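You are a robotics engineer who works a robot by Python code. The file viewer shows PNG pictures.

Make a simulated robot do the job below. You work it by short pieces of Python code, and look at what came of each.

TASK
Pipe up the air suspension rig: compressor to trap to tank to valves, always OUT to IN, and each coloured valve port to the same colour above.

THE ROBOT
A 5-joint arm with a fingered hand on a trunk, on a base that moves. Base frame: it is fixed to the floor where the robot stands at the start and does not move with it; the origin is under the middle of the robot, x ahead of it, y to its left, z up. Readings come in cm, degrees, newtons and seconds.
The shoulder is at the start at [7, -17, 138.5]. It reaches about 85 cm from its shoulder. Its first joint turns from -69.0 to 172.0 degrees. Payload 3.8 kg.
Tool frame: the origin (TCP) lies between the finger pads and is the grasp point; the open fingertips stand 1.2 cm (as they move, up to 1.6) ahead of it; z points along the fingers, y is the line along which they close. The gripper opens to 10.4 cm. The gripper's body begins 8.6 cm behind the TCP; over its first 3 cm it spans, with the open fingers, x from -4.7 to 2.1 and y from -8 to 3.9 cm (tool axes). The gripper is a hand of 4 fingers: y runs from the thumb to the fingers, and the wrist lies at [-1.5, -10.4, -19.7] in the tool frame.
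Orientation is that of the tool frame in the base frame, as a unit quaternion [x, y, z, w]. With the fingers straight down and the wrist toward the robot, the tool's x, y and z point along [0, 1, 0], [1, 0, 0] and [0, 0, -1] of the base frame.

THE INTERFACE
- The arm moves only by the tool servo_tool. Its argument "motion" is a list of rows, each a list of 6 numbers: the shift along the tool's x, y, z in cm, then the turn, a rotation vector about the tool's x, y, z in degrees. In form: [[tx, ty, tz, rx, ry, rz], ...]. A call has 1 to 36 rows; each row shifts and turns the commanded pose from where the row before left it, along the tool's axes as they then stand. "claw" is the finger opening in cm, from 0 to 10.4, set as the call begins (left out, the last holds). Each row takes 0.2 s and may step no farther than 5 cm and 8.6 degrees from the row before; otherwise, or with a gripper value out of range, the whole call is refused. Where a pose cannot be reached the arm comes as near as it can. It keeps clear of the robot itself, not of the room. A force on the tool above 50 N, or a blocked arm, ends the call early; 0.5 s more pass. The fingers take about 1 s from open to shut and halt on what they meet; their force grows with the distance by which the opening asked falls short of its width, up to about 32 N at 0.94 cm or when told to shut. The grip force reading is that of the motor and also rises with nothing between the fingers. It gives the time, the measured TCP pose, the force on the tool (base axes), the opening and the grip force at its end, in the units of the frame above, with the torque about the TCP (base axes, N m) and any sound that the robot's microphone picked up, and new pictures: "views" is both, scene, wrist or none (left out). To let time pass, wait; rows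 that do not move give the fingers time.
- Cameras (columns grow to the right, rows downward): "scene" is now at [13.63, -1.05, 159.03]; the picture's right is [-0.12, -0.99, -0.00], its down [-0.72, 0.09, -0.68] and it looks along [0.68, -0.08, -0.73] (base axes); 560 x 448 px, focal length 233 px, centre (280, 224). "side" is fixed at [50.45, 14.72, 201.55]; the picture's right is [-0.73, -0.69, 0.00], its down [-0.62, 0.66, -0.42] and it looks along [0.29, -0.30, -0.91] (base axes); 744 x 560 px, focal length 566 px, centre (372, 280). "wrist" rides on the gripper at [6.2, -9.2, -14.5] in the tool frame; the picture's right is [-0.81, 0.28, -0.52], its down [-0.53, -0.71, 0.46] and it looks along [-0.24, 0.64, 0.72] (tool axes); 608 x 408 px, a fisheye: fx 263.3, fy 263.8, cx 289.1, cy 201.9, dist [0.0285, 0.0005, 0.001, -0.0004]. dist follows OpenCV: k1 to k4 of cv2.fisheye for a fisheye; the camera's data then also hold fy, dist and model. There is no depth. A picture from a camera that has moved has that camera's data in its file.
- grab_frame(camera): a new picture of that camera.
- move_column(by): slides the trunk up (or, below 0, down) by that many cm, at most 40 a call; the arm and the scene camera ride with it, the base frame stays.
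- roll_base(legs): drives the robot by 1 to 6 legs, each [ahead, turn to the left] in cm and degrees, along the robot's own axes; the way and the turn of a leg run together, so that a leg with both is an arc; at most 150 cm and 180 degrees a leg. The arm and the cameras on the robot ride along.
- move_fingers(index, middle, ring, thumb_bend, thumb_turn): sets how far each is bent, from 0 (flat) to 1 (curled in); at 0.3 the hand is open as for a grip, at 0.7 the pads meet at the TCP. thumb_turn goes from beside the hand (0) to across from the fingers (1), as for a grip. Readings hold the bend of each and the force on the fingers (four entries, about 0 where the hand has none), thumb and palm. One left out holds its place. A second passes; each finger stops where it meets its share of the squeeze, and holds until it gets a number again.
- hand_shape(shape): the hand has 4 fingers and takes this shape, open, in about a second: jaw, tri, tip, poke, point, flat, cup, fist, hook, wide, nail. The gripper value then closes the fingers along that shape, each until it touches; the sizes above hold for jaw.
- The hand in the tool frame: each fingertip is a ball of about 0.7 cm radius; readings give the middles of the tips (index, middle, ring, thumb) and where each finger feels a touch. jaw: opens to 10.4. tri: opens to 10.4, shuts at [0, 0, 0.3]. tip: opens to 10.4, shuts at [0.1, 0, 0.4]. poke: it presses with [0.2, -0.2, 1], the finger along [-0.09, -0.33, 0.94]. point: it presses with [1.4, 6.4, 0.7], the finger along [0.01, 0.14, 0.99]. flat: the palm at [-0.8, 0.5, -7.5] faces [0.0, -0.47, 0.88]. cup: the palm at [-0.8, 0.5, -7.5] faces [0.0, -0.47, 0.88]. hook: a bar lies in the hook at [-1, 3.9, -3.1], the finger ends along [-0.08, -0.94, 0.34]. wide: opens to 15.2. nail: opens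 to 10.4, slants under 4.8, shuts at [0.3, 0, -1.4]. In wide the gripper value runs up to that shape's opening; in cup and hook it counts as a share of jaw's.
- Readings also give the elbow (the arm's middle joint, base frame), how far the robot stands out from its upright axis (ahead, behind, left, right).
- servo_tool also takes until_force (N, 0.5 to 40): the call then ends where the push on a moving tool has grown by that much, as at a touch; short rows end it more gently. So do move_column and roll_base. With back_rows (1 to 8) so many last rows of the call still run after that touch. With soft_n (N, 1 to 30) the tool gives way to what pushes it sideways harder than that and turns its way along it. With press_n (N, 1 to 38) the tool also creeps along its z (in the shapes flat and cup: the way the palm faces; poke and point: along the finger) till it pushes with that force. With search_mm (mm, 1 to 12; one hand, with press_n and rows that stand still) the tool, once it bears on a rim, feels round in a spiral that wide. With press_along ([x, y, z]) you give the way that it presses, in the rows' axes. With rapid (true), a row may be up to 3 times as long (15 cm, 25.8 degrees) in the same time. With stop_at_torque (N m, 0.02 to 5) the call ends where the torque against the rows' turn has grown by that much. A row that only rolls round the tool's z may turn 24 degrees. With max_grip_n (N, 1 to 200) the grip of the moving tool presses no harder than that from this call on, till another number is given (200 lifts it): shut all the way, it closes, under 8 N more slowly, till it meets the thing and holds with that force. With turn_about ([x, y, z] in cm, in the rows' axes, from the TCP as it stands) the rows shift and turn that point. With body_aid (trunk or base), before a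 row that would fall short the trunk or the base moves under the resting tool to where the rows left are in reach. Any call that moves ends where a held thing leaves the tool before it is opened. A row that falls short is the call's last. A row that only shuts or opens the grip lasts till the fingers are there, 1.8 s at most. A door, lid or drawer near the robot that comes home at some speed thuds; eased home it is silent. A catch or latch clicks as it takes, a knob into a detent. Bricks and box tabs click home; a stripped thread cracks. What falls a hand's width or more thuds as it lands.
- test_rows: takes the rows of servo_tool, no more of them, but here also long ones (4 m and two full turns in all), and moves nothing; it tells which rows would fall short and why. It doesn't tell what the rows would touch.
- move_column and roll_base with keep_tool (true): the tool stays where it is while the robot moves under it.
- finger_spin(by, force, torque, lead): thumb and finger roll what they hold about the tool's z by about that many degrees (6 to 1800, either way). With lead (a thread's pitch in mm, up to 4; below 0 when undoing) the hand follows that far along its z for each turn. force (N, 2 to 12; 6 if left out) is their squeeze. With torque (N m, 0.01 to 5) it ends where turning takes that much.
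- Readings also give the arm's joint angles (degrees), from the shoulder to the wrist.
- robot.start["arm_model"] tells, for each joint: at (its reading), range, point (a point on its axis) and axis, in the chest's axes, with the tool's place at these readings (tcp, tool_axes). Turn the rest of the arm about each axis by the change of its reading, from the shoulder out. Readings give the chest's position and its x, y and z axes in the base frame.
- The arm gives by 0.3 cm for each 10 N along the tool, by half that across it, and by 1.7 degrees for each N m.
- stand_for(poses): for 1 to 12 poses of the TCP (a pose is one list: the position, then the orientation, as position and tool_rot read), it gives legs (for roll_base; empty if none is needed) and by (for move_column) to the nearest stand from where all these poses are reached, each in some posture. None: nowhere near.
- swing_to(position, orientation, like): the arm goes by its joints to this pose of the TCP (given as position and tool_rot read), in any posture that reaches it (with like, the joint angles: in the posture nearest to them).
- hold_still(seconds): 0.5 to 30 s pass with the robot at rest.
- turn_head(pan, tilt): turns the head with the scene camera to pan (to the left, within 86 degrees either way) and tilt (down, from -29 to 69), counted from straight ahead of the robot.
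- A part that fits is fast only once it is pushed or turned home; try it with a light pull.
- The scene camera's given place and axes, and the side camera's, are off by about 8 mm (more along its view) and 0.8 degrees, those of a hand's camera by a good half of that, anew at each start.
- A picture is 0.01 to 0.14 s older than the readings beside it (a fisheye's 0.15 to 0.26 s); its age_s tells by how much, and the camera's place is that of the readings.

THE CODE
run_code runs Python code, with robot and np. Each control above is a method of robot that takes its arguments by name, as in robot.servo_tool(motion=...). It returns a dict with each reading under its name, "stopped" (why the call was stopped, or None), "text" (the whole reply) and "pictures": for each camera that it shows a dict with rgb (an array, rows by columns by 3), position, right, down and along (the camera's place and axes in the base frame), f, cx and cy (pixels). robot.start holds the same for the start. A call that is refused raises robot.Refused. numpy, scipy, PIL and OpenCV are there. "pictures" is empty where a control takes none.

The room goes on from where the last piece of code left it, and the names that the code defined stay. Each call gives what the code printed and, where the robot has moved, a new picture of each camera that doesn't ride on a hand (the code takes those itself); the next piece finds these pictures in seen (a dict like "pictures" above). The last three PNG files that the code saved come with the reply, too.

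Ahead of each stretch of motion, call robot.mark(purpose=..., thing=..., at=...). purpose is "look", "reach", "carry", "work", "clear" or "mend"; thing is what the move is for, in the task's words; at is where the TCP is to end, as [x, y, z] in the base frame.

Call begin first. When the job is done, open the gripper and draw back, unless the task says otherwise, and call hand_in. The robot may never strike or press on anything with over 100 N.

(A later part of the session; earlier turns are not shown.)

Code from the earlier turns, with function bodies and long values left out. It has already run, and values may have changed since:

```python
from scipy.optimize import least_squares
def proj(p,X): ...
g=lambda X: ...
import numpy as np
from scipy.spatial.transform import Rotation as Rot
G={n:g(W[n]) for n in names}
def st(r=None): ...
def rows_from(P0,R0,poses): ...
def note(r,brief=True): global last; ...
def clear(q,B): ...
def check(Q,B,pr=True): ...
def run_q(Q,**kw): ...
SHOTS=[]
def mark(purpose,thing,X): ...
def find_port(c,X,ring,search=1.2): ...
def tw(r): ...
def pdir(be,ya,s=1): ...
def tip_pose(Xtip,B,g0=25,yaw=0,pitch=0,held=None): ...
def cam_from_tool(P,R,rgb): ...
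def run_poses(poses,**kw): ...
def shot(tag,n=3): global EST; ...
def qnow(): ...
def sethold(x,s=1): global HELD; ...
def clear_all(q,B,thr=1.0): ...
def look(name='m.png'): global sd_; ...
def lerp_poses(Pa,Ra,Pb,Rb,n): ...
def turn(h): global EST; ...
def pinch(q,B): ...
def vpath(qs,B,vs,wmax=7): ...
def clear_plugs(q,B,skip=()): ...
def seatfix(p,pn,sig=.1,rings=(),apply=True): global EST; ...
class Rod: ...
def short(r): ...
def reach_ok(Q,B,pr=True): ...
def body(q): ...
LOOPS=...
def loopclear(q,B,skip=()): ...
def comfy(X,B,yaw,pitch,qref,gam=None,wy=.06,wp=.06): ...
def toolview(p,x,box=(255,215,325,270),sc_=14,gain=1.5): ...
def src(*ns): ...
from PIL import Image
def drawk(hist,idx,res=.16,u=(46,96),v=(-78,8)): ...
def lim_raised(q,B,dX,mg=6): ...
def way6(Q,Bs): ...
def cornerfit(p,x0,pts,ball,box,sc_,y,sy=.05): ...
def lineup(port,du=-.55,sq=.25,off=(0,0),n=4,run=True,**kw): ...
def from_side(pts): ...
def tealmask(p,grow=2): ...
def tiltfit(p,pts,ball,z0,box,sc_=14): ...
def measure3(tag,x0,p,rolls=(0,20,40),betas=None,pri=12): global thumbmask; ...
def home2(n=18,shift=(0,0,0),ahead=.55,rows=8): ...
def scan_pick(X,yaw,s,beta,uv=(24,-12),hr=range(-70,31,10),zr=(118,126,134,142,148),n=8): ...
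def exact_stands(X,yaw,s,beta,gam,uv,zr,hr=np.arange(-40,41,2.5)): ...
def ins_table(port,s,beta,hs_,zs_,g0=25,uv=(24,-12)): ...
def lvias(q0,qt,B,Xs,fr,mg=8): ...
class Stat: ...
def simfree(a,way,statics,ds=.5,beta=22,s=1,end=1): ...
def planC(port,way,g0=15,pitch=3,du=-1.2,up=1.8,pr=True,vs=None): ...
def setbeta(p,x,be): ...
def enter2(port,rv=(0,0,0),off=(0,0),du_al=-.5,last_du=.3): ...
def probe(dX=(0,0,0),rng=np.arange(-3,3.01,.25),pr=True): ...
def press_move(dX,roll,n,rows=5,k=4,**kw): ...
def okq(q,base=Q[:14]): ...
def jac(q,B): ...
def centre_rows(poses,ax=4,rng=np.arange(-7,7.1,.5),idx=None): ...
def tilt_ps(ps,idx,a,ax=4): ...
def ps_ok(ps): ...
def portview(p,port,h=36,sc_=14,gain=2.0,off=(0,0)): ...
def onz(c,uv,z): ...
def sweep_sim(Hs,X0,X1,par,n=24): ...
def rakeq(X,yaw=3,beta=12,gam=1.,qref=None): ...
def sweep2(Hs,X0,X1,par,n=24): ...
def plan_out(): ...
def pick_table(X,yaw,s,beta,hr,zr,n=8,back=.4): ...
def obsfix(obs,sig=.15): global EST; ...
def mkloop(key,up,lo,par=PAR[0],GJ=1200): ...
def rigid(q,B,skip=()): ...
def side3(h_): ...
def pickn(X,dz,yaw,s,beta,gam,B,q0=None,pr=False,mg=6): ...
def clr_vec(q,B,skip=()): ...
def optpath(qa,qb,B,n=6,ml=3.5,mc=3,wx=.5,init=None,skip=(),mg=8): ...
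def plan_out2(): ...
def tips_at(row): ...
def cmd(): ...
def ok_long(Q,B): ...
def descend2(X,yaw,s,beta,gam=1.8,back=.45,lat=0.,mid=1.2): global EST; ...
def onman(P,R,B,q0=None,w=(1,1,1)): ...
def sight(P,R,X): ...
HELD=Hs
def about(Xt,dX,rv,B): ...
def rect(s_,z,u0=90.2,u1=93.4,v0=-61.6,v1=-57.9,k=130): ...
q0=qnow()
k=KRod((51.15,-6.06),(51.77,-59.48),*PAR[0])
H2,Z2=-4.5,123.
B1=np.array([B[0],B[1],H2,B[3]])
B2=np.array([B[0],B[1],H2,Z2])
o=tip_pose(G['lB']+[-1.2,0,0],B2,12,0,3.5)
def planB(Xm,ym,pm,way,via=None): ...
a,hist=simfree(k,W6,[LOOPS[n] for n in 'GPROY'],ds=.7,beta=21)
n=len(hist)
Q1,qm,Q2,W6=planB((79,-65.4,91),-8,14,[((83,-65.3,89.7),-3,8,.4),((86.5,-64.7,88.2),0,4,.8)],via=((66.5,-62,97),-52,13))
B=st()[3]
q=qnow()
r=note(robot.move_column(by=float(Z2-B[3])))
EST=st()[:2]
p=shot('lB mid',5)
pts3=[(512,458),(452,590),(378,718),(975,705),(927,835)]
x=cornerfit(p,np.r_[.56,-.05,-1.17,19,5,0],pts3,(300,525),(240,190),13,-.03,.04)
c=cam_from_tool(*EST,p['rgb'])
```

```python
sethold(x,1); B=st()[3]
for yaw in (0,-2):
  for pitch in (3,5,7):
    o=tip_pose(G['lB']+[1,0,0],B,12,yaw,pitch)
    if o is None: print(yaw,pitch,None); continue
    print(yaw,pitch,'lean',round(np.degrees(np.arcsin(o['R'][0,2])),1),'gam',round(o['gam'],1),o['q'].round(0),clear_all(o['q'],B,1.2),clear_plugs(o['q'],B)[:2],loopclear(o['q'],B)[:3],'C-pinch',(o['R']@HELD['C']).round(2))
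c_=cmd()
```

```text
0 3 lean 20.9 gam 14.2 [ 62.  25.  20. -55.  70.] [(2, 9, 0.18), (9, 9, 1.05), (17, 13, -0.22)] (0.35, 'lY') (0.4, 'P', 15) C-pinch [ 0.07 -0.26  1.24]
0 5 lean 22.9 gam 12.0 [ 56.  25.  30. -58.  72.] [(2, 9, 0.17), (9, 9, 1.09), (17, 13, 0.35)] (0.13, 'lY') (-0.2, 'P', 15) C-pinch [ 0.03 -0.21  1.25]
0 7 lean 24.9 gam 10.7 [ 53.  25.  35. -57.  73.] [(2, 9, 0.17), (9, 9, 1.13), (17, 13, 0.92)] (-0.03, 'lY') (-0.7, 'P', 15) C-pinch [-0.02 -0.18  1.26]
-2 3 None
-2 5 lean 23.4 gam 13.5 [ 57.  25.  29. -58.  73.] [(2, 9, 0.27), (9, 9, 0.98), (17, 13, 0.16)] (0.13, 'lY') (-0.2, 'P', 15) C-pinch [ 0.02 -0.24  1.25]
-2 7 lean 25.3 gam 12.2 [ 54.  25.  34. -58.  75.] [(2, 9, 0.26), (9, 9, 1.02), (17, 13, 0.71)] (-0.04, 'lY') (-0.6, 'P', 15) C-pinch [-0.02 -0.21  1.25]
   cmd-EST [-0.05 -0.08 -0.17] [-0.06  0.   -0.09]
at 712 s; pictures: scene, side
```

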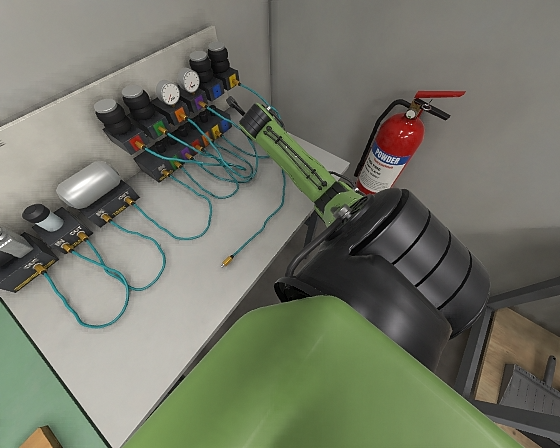

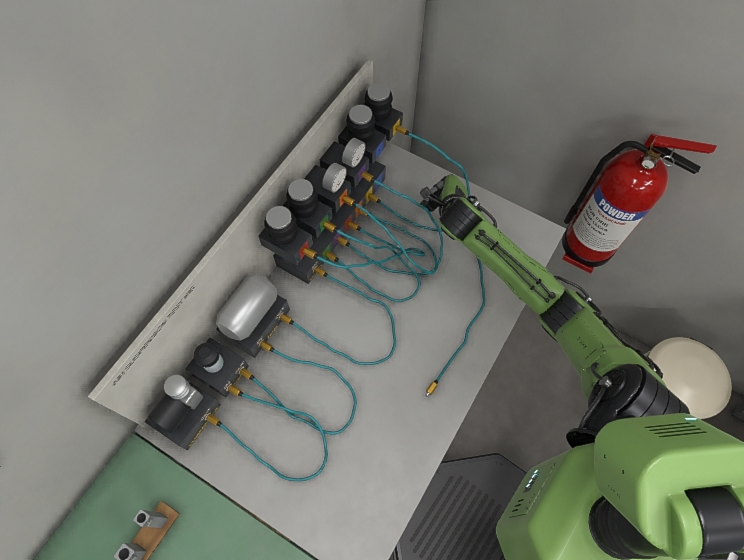

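```python
EST=(c_[0]+[.08,.26,-.05],c_[1]); B=st()[3]; qm=qnow()
o=tip_pose(G['lB']+[-1.0,0,0],B,11,-1.5,5.5); print(o['gam'],o['q'])
vq=[comfy(X_,B,y_,p_,qm+(o['q']-qm)*f) for X_,y_,p_,f in [((83,-65.4,89.6),-4,10,.4),((86.5,-64.9,88.0),-2,6.5,.8)]]
Q2=vpath([qm]+vq+[o['q']],B,[1.2,1.8,1.2,.45])
for q in Q2: print(pinch(q,B).round(1),q.round(0),clear(q,B),loopclear(q,B)[:3],clear_plugs(q,B)[:2])
assert reach_ok(Q2,B)
r=run_q(Q2+[Q2[-1]]); tw(r); assert not r['stopped'] and not short(r); print(g(r['force']),g(r['wrist_torque']))
Epl=(o['P'].copy(),o['R'].copy())
p=shot('lB front',6); print('EST-planned',EST[0]-Epl[0],'meas-planned',st()[0]-Epl[0])
Image.fromarray(np.clip(p['rgb']*1.4,0,255).astype(np.uint8)).resize((1216,816)).save('c.png')
Image.fromarray(np.clip(p['rgb']*1.8,0,255).astype(np.uint8)).crop((225,190,325,270)).resize((100*13,80*13),Image.LANCZOS).save('b.png')
```

```text
10.009675091274854 [ 47.38  25.73  45.82 -64.46  75.58]
[ 80.3 -65.2  90.6] [ 23.  34.  84. -75.  93.] (4.71, 7, 0) (1.7, 'P', 42) (6.33, 'lY')
[ 81.7 -65.4  90.1] [ 27.  33.  79. -74.  88.] (4.38, 7, 0) (1.2, 'P', 14) (5.1, 'lY')
[ 83.2 -65.4  89.5] [ 31.  31.  73. -72.  84.] (3.82, 2, 0) (0.9, 'P', 14) (3.72, 'lY')
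[ 84.6 -65.3  88.8] [ 35.  30.  67. -71.  81.] (3.07, 2, 0) (0.0, 'P', 15) (2.39, 'lY')
[ 85.8 -65.   88.3] [ 38.  28.  61. -69.  79.] (2.42, 2, 0) (-0.6, 'P', 15) (1.33, 'lY')
[ 86.9 -64.8  87.9] [ 41.  27.  56. -68.  78.] (1.98, 2, 0) (-1.0, 'P', 15) (0.7, 'lY')
[ 87.7 -64.6  87.7] [ 44.  27.  52. -66.  77.] (1.74, 2, 0) (-1.1, 'P', 15) (0.5, 'lY')
[ 88.3 -64.5  87.6] [ 46.  26.  48. -65.  76.] (1.6, 2, 0) (-1.1, 'P', 15) (0.38, 'lY')
[ 88.8 -64.4  87.6] [ 47.  26.  46. -64.  76.] (1.52, 2, 0) (-1.1, 'P', 15) (0.29, 'lY')
t=714.4 stop=None P=[ 89.23 -64.3   86.05] q=[ 47.3  25.9  46.  -64.7  75.4] B=[ 24.   -11.91  -4.48 123.34] F=[-0.6  0.7  0.4] w=0.81 gf=14.4 {'touch': [[0.18, 0.47, -0.95], None, None, [0.23, -0.73, -1.22]], "joints allow a turn about the tool's z of": [0.0, 0.0]}
   err [-0.01 -0.22 -0.09] [-0.15  0.18 -0.14]
   touch w [array([ 89.06, -64.94,  86.9 ]), None, None, array([ 88.89, -63.81,  87.36])] balls [array([ 89.04, -65.61,  87.28]), array([ 88.71, -63.38,  87.79])] ff [12.2, 0.0, 0.0, 0.0, 11.9, 0.0]
[-0.56  0.73  0.4 ] [-0.01 -0.01 -0.01]
EST-planned [-0.05 -0.16 -0.01] meas-planned [-0.01 -0.22 -0.09]
at 714 s; pictures: scene, side, c.png, b.png
```

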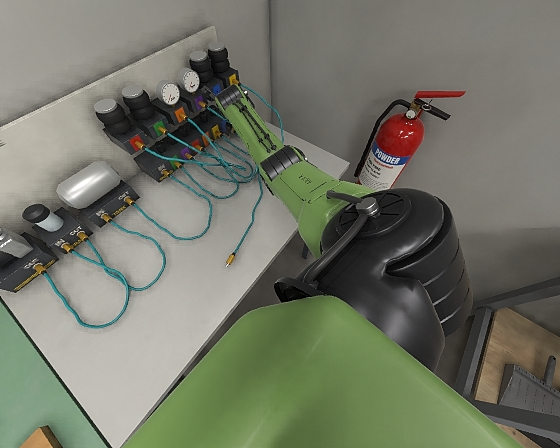

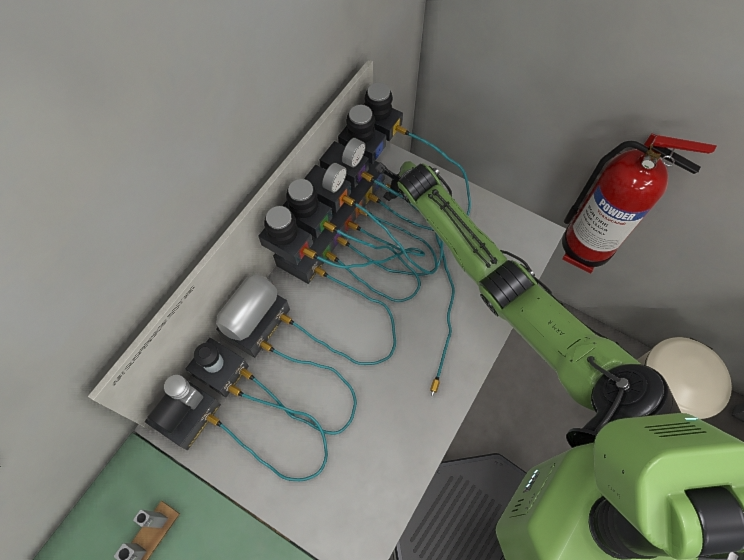

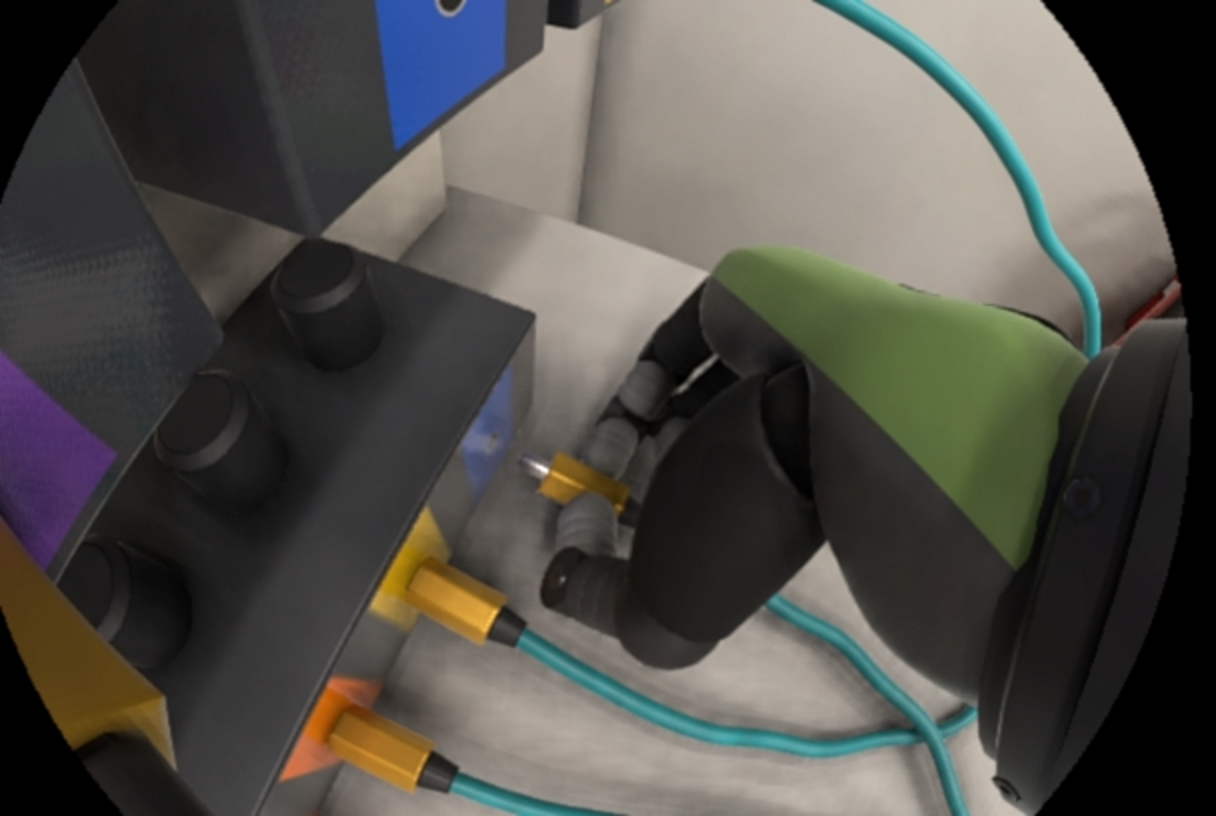

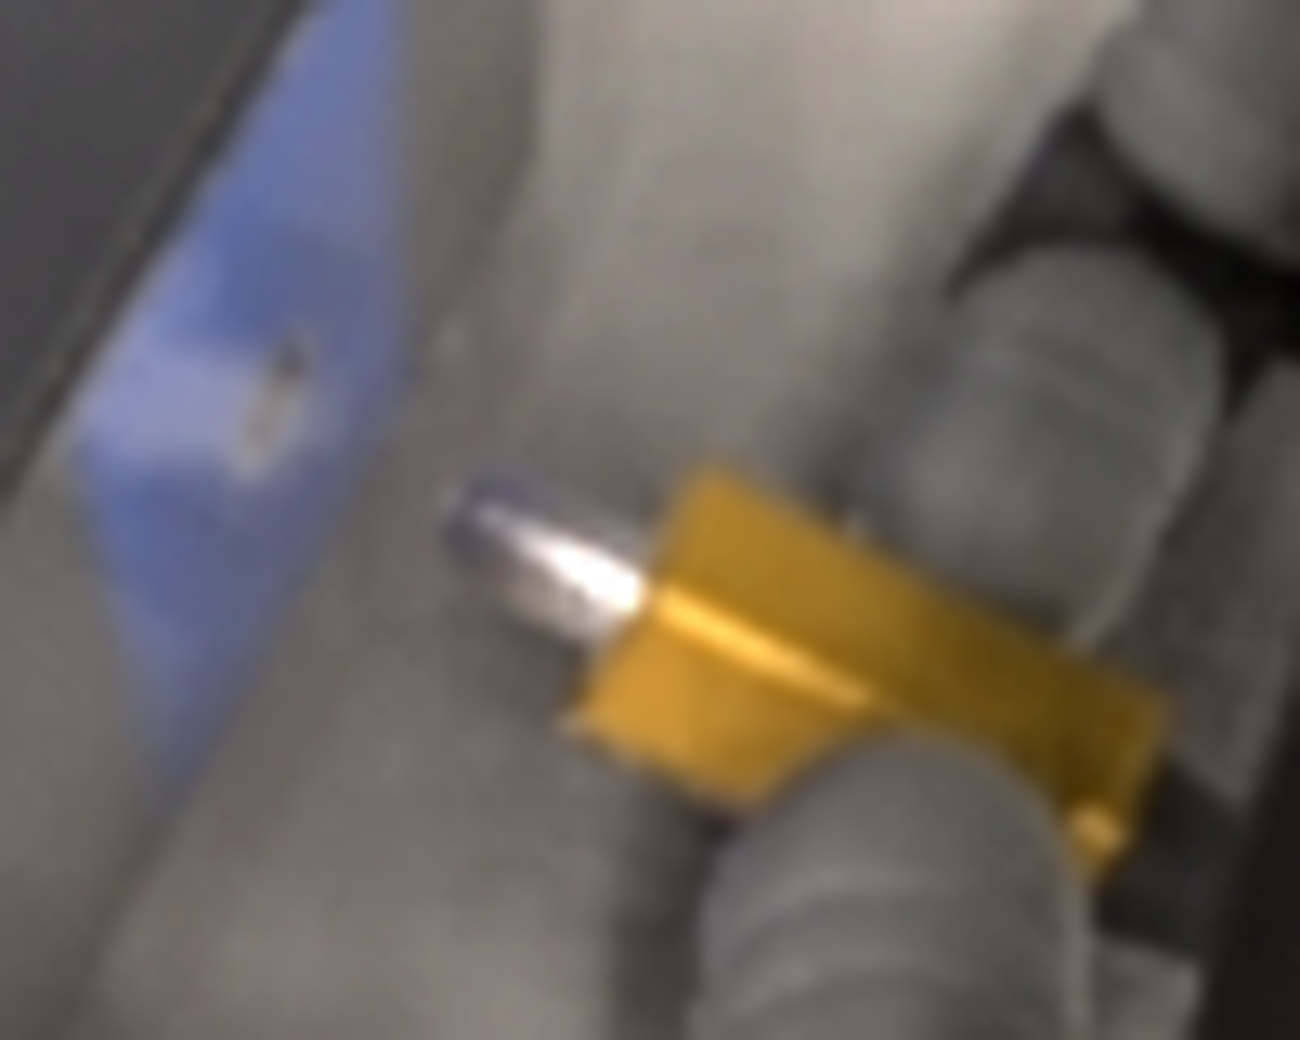

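```python
pts3=[(712,458),(650,592),(575,720),(1175,708),(1127,840)]
x=cornerfit(p,HELD['x'],pts3,(497,525),(225,190),13,-.03,.04); sethold(x,1)
EST=(Epl[0].copy(),Epl[1].copy())
ims=seatfix(p,['lY','lO'],rings=(),apply=False)
c=cam_from_tool(*EST,p['rgb'])
obs=[(G['lB'],np.array([275,400])/13+(225,190)),(G['uB']+[0,1.6,-1.6],np.array([396,149])/2),(G['uB']+[0,-1.6,-1.6],np.array([505,66])/2),(G['uP']+[0,-1.6,-1.6],np.array([116,456])/2),
     (G['lB']+[0,1.6,-1.6],np.array([165,815])/13+(225,190)),(G['lB']+[0,-1.6,-1.6],np.array([415,365])/13+(225,190)),(G['lB']+[0,1.6,1.6],np.array([70,425])/13+(225,190)),(G['lO']+[0,1.6,1.6],np.array([279,780])/2),(G['lO']+[0,-1.6,1.6],np.array([331,678])/2),(G['lY']+[0,-1.6,1.6],np.array([427,506])/2),(G['lY']+[0,1.6,-1.6],np.array([408,630])/2)]
for X,uv in obs: print(X.round(1),(uv-proj(c,X)).round(1))
def fit6(obs,w=1.):
    def res(z):
        R_=Rot.from_rotvec(np.radians(z[3:6])).as_matrix()@EST[1]; c_=cam_from_tool(EST[0]+z[:3],R_,None)
        out=[z[:3]/.2,z[3:6]/.3,[z[6]/.1]]
        for X,uv in obs:
            n_=min(G,key=lambda k_:np.linalg.norm(G[k_]-X)); Xs=G[n_]+(X-G[n_])*(1+z[6]); dist=np.linalg.norm(Xs-c_['position'])
            out.append((proj(c_,Xs)-uv)/np.hypot(.6,263*.05/dist))
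        return np.concatenate(out)
    so=least_squares(res,np.zeros(7)); print(so.x.round(2),round(so.cost,1),np.sqrt(np.diag(np.linalg.inv(so.jac.T@so.jac))).round(2)); return so.x
z=fit6(obs)
E2=(EST[0]+z[:3],Rot.from_rotvec(np.radians(z[3:6])).as_matrix()@EST[1]); print('S-port',E2[0]+E2[1]@(HELD['C']+HELD['d']*1.94)-G['lB'],'dir',E2[1]@HELD['d'])
Image.fromarray(np.hstack(ims)).save('a.png')
```

```text
cornerfit [ 0.51 -0.03 -1.13 16.95  5.5  -4.32] cost 2.1 sd [0.03 0.04 0.06 1.73 1.23 2.16]
   seat lY [0.51 0.12 0.09] roll -9 cost 3.1
   seat lO [ 0.41 -0.03  0.07] roll 18 cost 2.58
[ 92.4 -64.3  87.6] [ 1.4 -0.5]
[ 92.4 -62.4  98.4] [11.3 -4.3]
[ 92.4 -65.6  98.4] [1.4 2.4]
[ 92.4 -58.4  98.4] [-3. 12.]
[ 92.4 -62.7  86. ] [ 2.9 -0.2]
[ 92.4 -65.9  86. ] [-0.   5.1]
[ 92.4 -62.7  89.2] [ 1.5 -9.4]
[ 92.3 -53.6  89.2] [-4.8 -1.4]
[ 92.3 -56.8  89.2] [-7.9  3.9]
[ 92.4 -61.4  89.2] [-3.7 -1.4]
[ 92.4 -58.2  86. ] [ 3.2 -2.5]
[ 0.02 -0.08  0.02 -0.09  0.6   0.83 -0.06] 111.2 [0.03 0.03 0.04 0.17 0.18 0.21 0.01]
S-port [-1.22 -0.04 -0.02] dir [ 0.99 -0.01  0.11]
at 714 s; pictures: a.png
```

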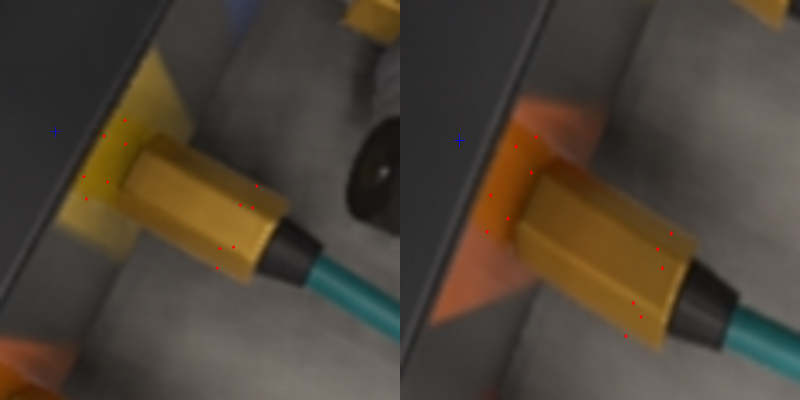

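```python
pm=SHOTS[-2]; print(pm['tag'])
Em=pm['est']; cm=cam_from_tool(Em[0]+[.06,.25,-.12],Em[1],None)
def onface(c,uv,u): 
    so=least_squares(lambda X:proj(c,np.r_[u,X])-np.array(uv,float),[-64,94.]); return np.r_[u,so.x]
LC={}
for n_,hole,cs_ in (('uB',(108.6,241),[(42,220),(120,164),(166,260),(106,319)]),('lB',(283.8,489.5),[(240,487),(278,431),(321,490),(293,542)])):
    h0=onface(cm,np.array(hole)/2,G[n_][0]); LC[n_]=[onface(cm,np.array(a_)/2,G[n_][0])-h0 for a_ in cs_]; print(n_,h0-G[n_],np.round(LC[n_],2).tolist())
Image.fromarray(np.clip(p['rgb']*1.5,0,255).astype(np.uint8)).crop((160,0,290,100)).resize((1300,1000),Image.LANCZOS).save('a.png')
Image.fromarray(np.clip(p['rgb']*1.5,0,255).astype(np.uint8)).crop((150,260,280,408)).resize((1040,1184),Image.LANCZOS).save('b.png')
```

```text
lB mid
uB [ 0.   -0.05  0.  ] [[0.0, 1.43, 1.71], [0.0, -1.44, 1.65], [0.0, -1.39, -1.71], [0.0, 1.34, -1.71]]
lB [0.   0.02 0.02] [[0.0, 1.42, 2.25], [0.0, -1.45, 2.15], [0.0, -1.48, -2.24], [0.0, 1.35, -2.25]]
at 714 s; pictures: a.png, b.png
```

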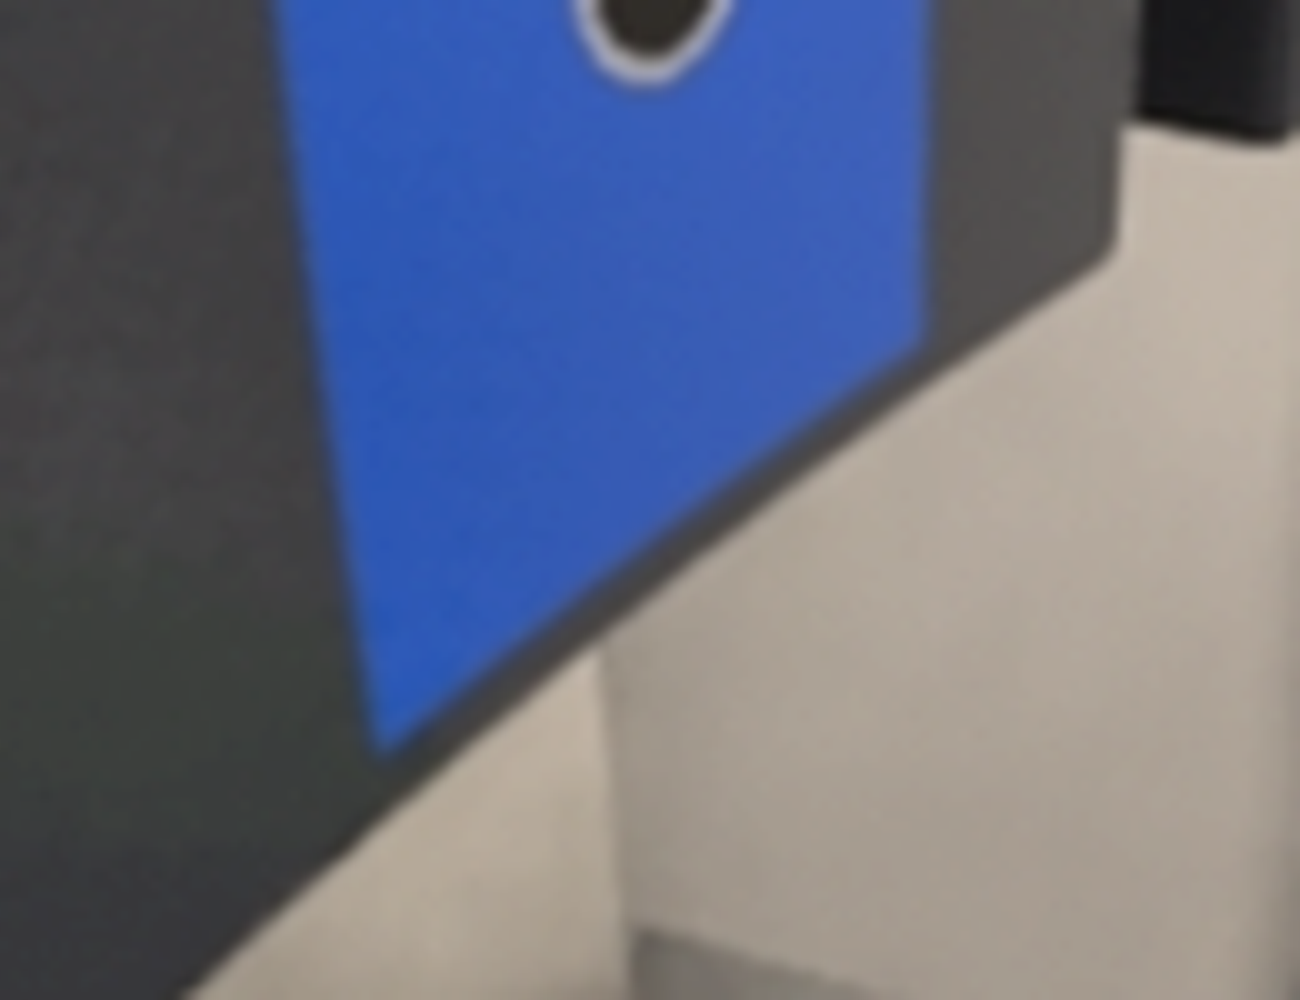

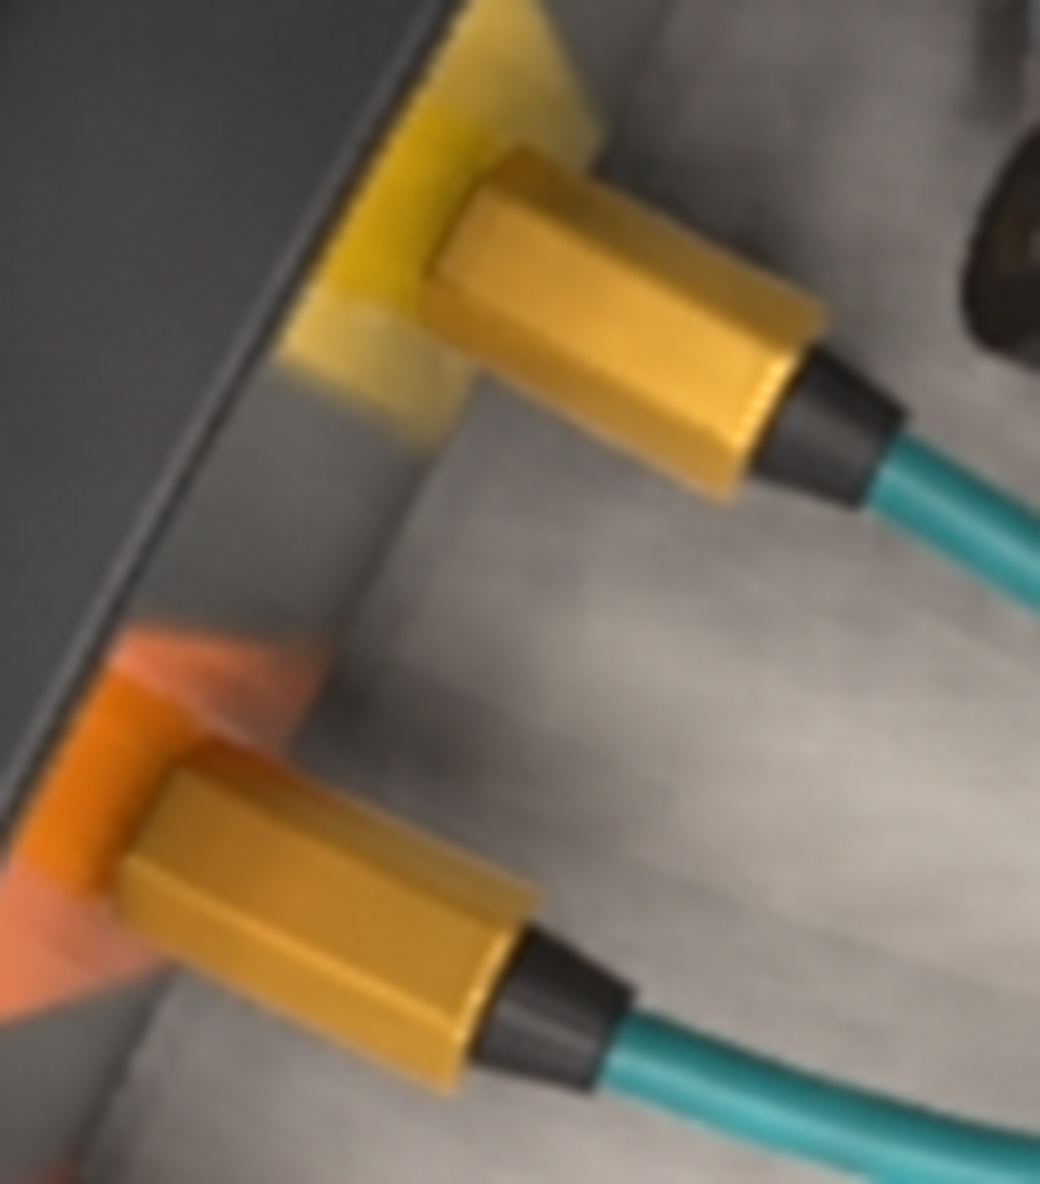

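```python
f13=lambda a_,c_:np.array([a_,c_])/13+(225,190); f10=lambda a_,c_:np.array([a_,c_])/10+(160,0); f8=lambda a_,c_:np.array([a_,c_])/8+(150,260)
obs=[(G['lB'],f13(275,400)),(G['uB']+[0,1.4,-1.7],f10(380,765)),(G['uB']+[0,-1.4,-1.7],f10(925,340)),(G['uP']+[0,-1.4,-1.7],np.array([116,456])/2),
 (G['lB']+[0,1.42,2.2],f13(70,425)),(G['lB']+[0,1.42,-2.22],f13(165,815)),(G['lB']+[0,-1.42,-2.22],f13(415,365)),
 (G['lY']+[0,1.42,2.2],f8(277,355)),(G['lY']+[0,1.42,-2.22],f8(425,455)),(G['lY']+[0,-1.42,-2.22],f8(610,130)),(G['lO']+[0,-1.42,2.2],f8(123,628)),(G['lO']+[0,-1.42,-2.22],f8(335,650))]
for X,uv in obs: print(X.round(1),(uv-proj(c,X)).round(1))
z=fit6(obs)
E2=(EST[0]+z[:3],Rot.from_rotvec(np.radians(z[3:6])).as_matrix()@EST[1]); print('S-port',E2[0]+E2[1]@(HELD['C']+HELD['d']*1.94)-G['lB'],'dir',E2[1]@HELD['d'])
c2=cam_from_tool(*E2,None); print([(uv-proj(c2,X)).round(1).tolist() for X,uv in obs])
```

```text
[ 92.4 -64.3  87.6] [ 1.4 -0.5]
[ 92.4 -62.6  98.3] [ 5.7 -1.5]
[ 92.4 -65.4  98.3] [ 4.6 -1.6]
[ 92.4 -58.2  98.3] [0.2 0.4]
[ 92.4 -62.9  89.8] [ 1.1 -1.6]
[ 92.4 -62.9  85.4] [ 0.8 -1.1]
[ 92.4 -65.7  85.4] [ 1.  -1.2]
[ 92.4 -58.3  89.8] [ 0.2 -0.4]
[ 92.4 -58.3  85.4] [-1.3  0.8]
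[ 92.4 -61.2  85.4] [ 0.9 -0.5]
[ 92.3 -56.6  89.8] [-2.1  0.7]
[ 92.3 -56.6  85.4] [-0.2  0.3]
[ 0.05 -0.01 -0.09 -0.02  0.4   0.26  0.  ] 6.8 [0.03 0.02 0.05 0.16 0.17 0.22 0.01]
S-port [-1.19  0.01 -0.12] dir [ 0.99 -0.02  0.11]
[[0.6, -0.0], [2.0, 1.6], [0.3, 1.0], [0.6, 1.2], [-0.0, -1.0], [0.3, -0.7], [0.3, -0.7], [-0.1, -0.4], [-1.3, 0.9], [0.6, -0.2], [-2.1, 0.5], [0.0, 0.4]]
at 714 s; pictures: none, as the robot has not moved
```

```python
mark('work','last hose plug into the blue valve port',EST[0]+[2.2,0,.3])
EST=cmd(); B=st()[3]; m0=st()[0].copy(); Xp=np.array([.27,-.05,-1.25])
P1,R1,xx=about(Xp,[.45,.0,.14],[0,0,0],B); P2,R2,xx=about(Xp,[1.65,.02,.17],[0,0,0],B); print(xx)
ps=lerp_poses(EST[0],EST[1],P1,R1,2)+lerp_poses(P1,R1,P2,R2,8)
t=robot.test_rows(motion=rows_from(EST[0],EST[1],ps))['text']; print(t[:30]); assert t.startswith('every')
r=run_poses(ps,until_force=2.5); tw(r); print(g(r['force']),g(r['wrist_torque']),st()[0]-m0,r.get('heard'),r['fingertips'])
p=shot('lB mouth',6)
Image.fromarray(np.clip(p['rgb']*1.9,0,255).astype(np.uint8)).crop((240,190,330,270)).resize((90*13,80*13),Image.LANCZOS).save('b.png')
```

```text
cmd-EST [-0.07 -0.25  0.06] [-0.01  0.01 -0.01]
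[ 1.92 -0.12  0.13]
every row is in reach
fingerti
t=716.9 stop=stopped in row 10: the force on the tool changed by as much as was asked; the commanded pose now lies on the row's line, as far along as the tool got P=[ 90.37 -64.46  86.17] q=[ 52.4  25.2  37.6 -61.7  74.1] B=[ 24.05 -12.22  -4.48 123.27] F=[ 0.2 -0.5 -1.2] w=0.81 gf=19.1 {'touch': [[0.67, 0.51, -0.83], None, None, [0.37, -0.68, -1.05]], "joints allow a turn about the tool's z of": [0.0, 0.0], 'stopped in row 10': "the force on the tool changed by as much as was asked; the commanded pose now lies on the row's line, as far along as the tool got"}
   err [-0.45 -0.19 -0.2 ] [-0.31  0.5  -0.08]
   touch w [array([ 90.7 , -65.13,  87.09]), None, None, array([ 90.23, -64.02,  87.39])] balls [array([ 90.25, -65.69,  87.48]), array([ 89.99, -63.59,  87.82])] ff [17.3, 0.1, 0.0, 0.1, 14.3, 0.1]
[ 0.21 -0.45 -1.2 ] [ 0.04  0.08 -0.03] [ 1.14 -0.16  0.12] None [[0.41, 0.94, -1.48], [-0.79, -0.17, -5.87], [-2.49, -0.28, -6.56], [0.33, -1.2, -1.44]]
at 717 s; pictures: scene, side, b.png
```

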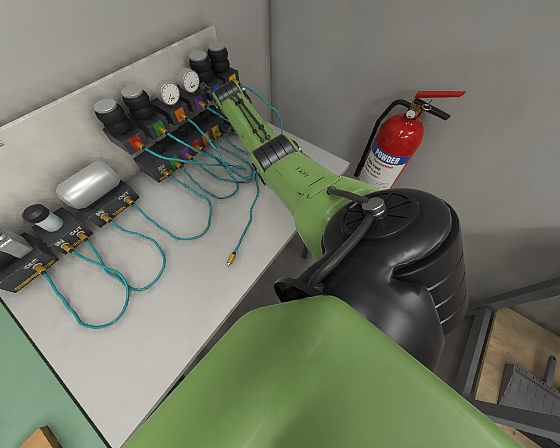

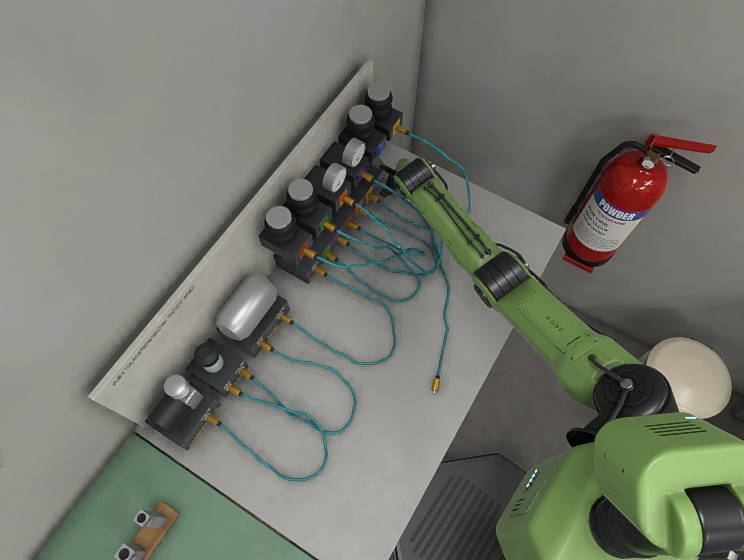

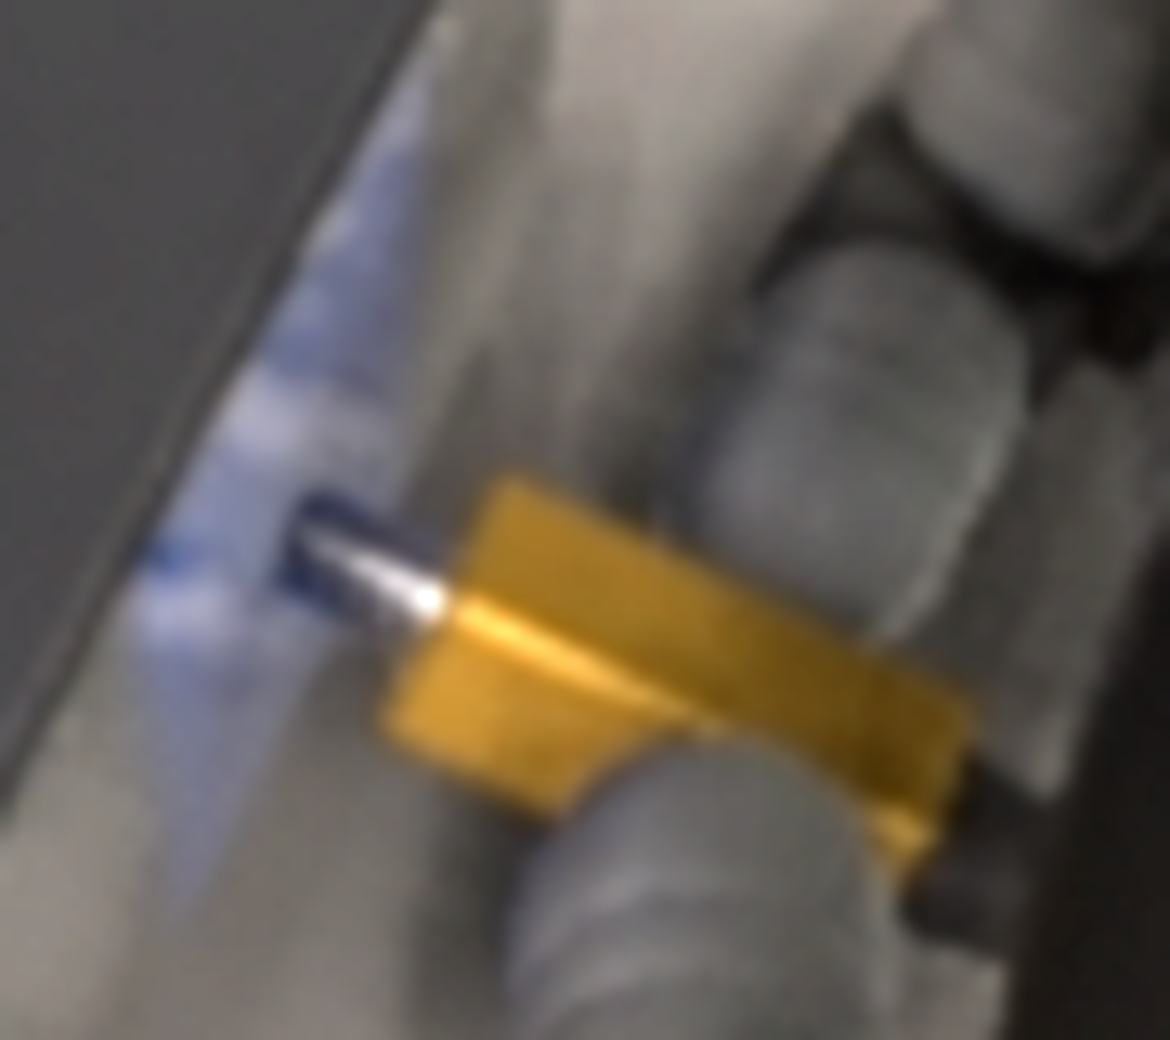

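```python
pts3=[(512,470),(450,600),(380,722),(980,712),(930,842)]
x=cornerfit(p,HELD['x'],pts3,None,(240,190),13,-.03,.04); print(EST[1]@pdir(x[3],x[4],1))
EST=cmd(); B=st()[3]; m0=st()[0].copy()
P1,R1,xx=about(Xp,[.28,.04,.04],[0,0,0],B); print(xx)
ps=lerp_poses(EST[0],EST[1],P1,R1,2)
t=robot.test_rows(motion=rows_from(EST[0],EST[1],ps))['text']; print(t[:30]); assert t.startswith('every')
r=run_poses(ps); tw(r); F=g(r['force']); print(F,g(r['wrist_torque']),st()[0]-m0,r.get('heard'),r['fingertips'])
p=shot('lB 5N',6)
Image.fromarray(np.clip(p['rgb']*1.9,0,255).astype(np.uint8)).crop((240,190,330,270)).resize((90*13,80*13),Image.LANCZOS).save('b.png')
```

```text
cornerfit [ 0.54 -0.03 -1.09 11.85  2.34 56.25] cost 0.2 sd [0.06 0.04 0.08 3.65 2.39 4.27]
[0.98 0.01 0.21]
   cmd-EST [0.05 0.09 0.16] [ 0.12 -0.49  0.04]
[-0.01  0.   -0.  ]
every row is in reach
fingerti
t=717.8 stop=None P=[ 90.46 -64.37  86.14] q=[ 52.6  25.2  37.  -61.2  74.3] B=[ 23.92 -12.14  -4.5  123.17] F=[-4.2 -0.9 -3.9] w=0.73 gf=32.6 {'touch': [[0.4, 0.63, -0.83], None, None, [0.36, -0.71, -0.96]], "joints allow a turn about the tool's z of": [0.0, 0.0]}
   err [-0.24 -0.08 -0.22] [ 0.    0.24 -0.14]
   touch w [array([ 90.55, -65.16,  86.92]), None, None, array([ 90.33, -63.87,  87.28])] balls [array([ 90.23, -65.69,  87.34]), array([ 90.07, -63.5 ,  87.79])] ff [27.3, 0.0, 0.0, 0.1, 26.0, 0.0]
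[-4.17 -0.87 -3.9 ] [ 0.03 -0.01 -0.01] [ 0.08  0.1  -0.03] None [[0.28, 1.04, -1.44], [-0.79, -0.17, -5.87], [-2.49, -0.28, -6.56], [0.33, -1.2, -1.44]]
at 718 s; pictures: scene, side, b.png
```

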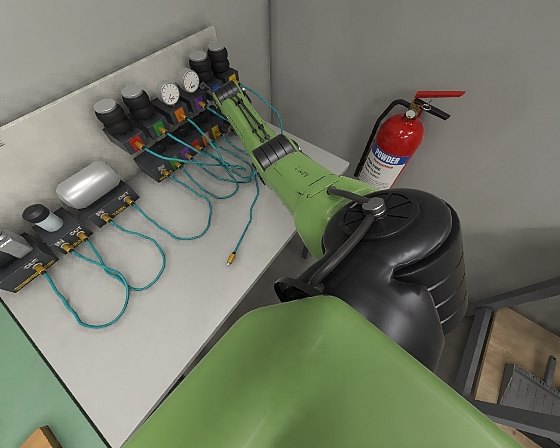

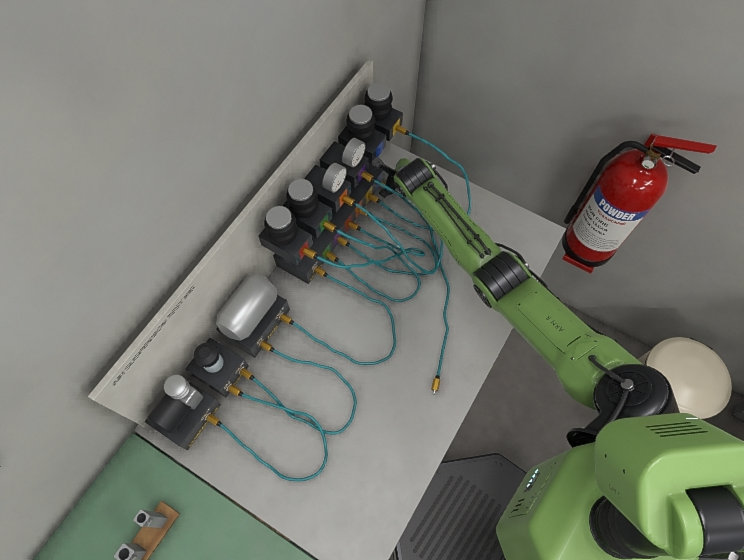

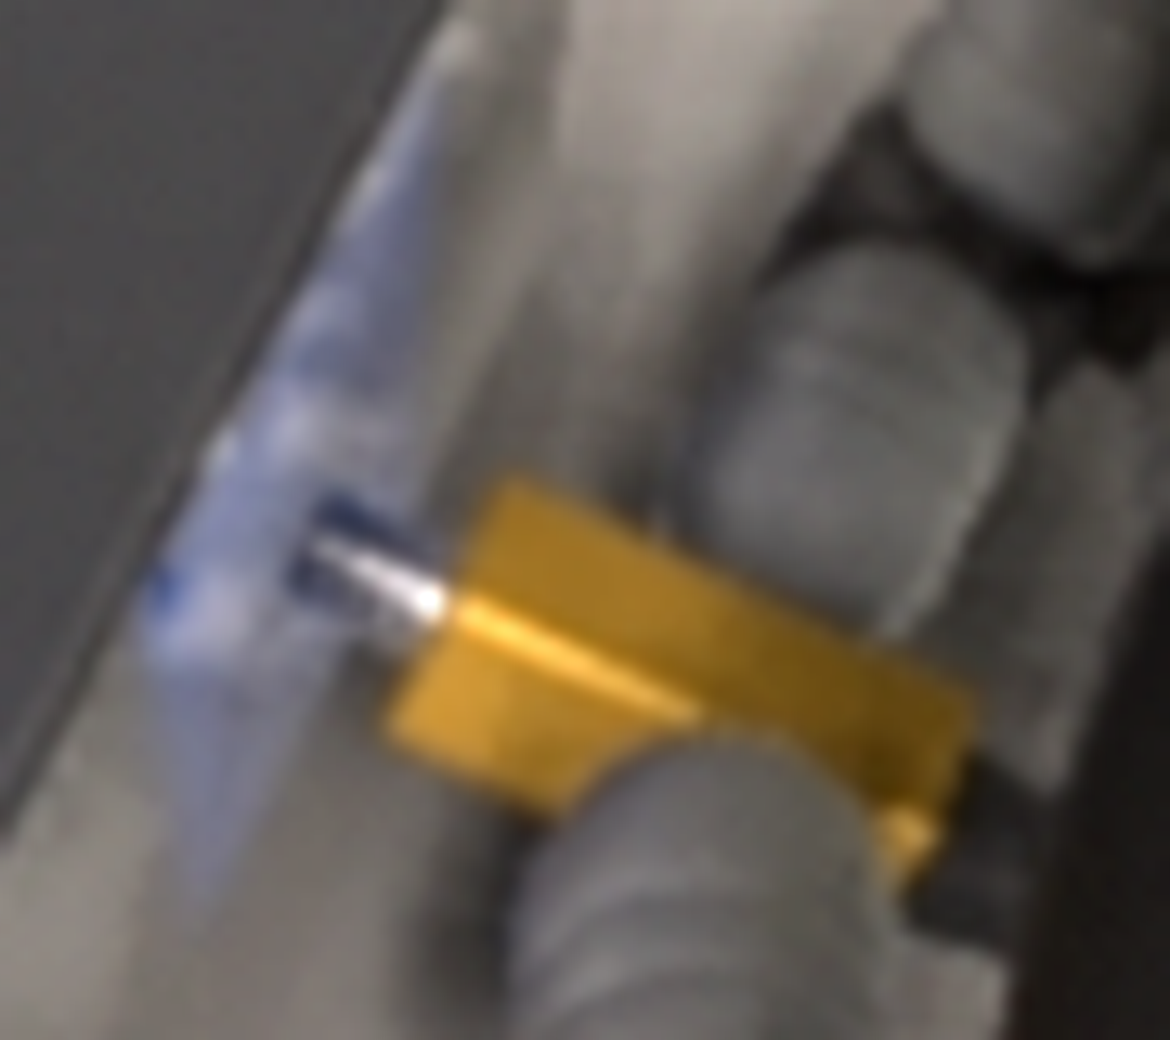

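```python
EST=cmd(); B=st()[3]; m0=st()[0].copy()
P1,R1,xx=about(Xp,[.05,.0,.06],[0,0,0],B); print(xx)
ps=lerp_poses(EST[0],EST[1],P1,R1,3)+[(P1,R1)]*3
t=robot.test_rows(motion=rows_from(EST[0],EST[1],ps))['text']; print(t[:30]); assert t.startswith('every')
r=run_poses(ps,max_grip_n=14); tw(r); F=g(r['mean force']); print(F,g(r['wrist_torque']),st()[0]-m0,r.get('heard'),r['fingertips'])
p=shot('lB soft',6)
Image.fromarray(np.clip(p['rgb']*1.9,0,255).astype(np.uint8)).crop((240,190,330,270)).resize((90*13,80*13),Image.LANCZOS).save('b.png')
```

```text
cmd-EST [0.1  0.02 0.17] [-0.01 -0.13  0.08]
[ 0.13 -0.01  0.01]
every row is in reach
fingerti
t=719.1 stop=None P=[ 90.49 -64.39  86.19] q=[ 53.   25.2  36.5 -61.1  74.2] B=[ 23.91 -12.14  -4.49 123.17] F=[-5.3 -1.8 -3. ] w=0.74 gf=14.8 {'mean force': [-4.86, -1.78, -3.11], 'touch': [[0.26, 0.59, -0.89], None, None, [0.24, -0.7, -1.04]], "joints allow a turn about the tool's z of": [0.0, 0.0]}
   err [-0.24 -0.12 -0.29] [-0.03  0.33 -0.13]
   touch w [array([ 90.43, -65.16,  86.98]), None, None, array([ 90.23, -63.93,  87.35])] balls [array([ 90.27, -65.72,  87.39]), array([ 89.88, -63.54,  87.88])] ff [14.4, 0.1, 0.0, 0.0, 12.2, 0.1]
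[-5.12 -0.75 -3.11] [ 0.05 -0.   -0.08] [ 0.04 -0.03  0.05] None [[0.28, 1.04, -1.44], [-0.79, -0.17, -5.87], [-2.49, -0.28, -6.56], [0.14, -1.22, -1.57]]
at 719 s; pictures: scene, side, b.png
```

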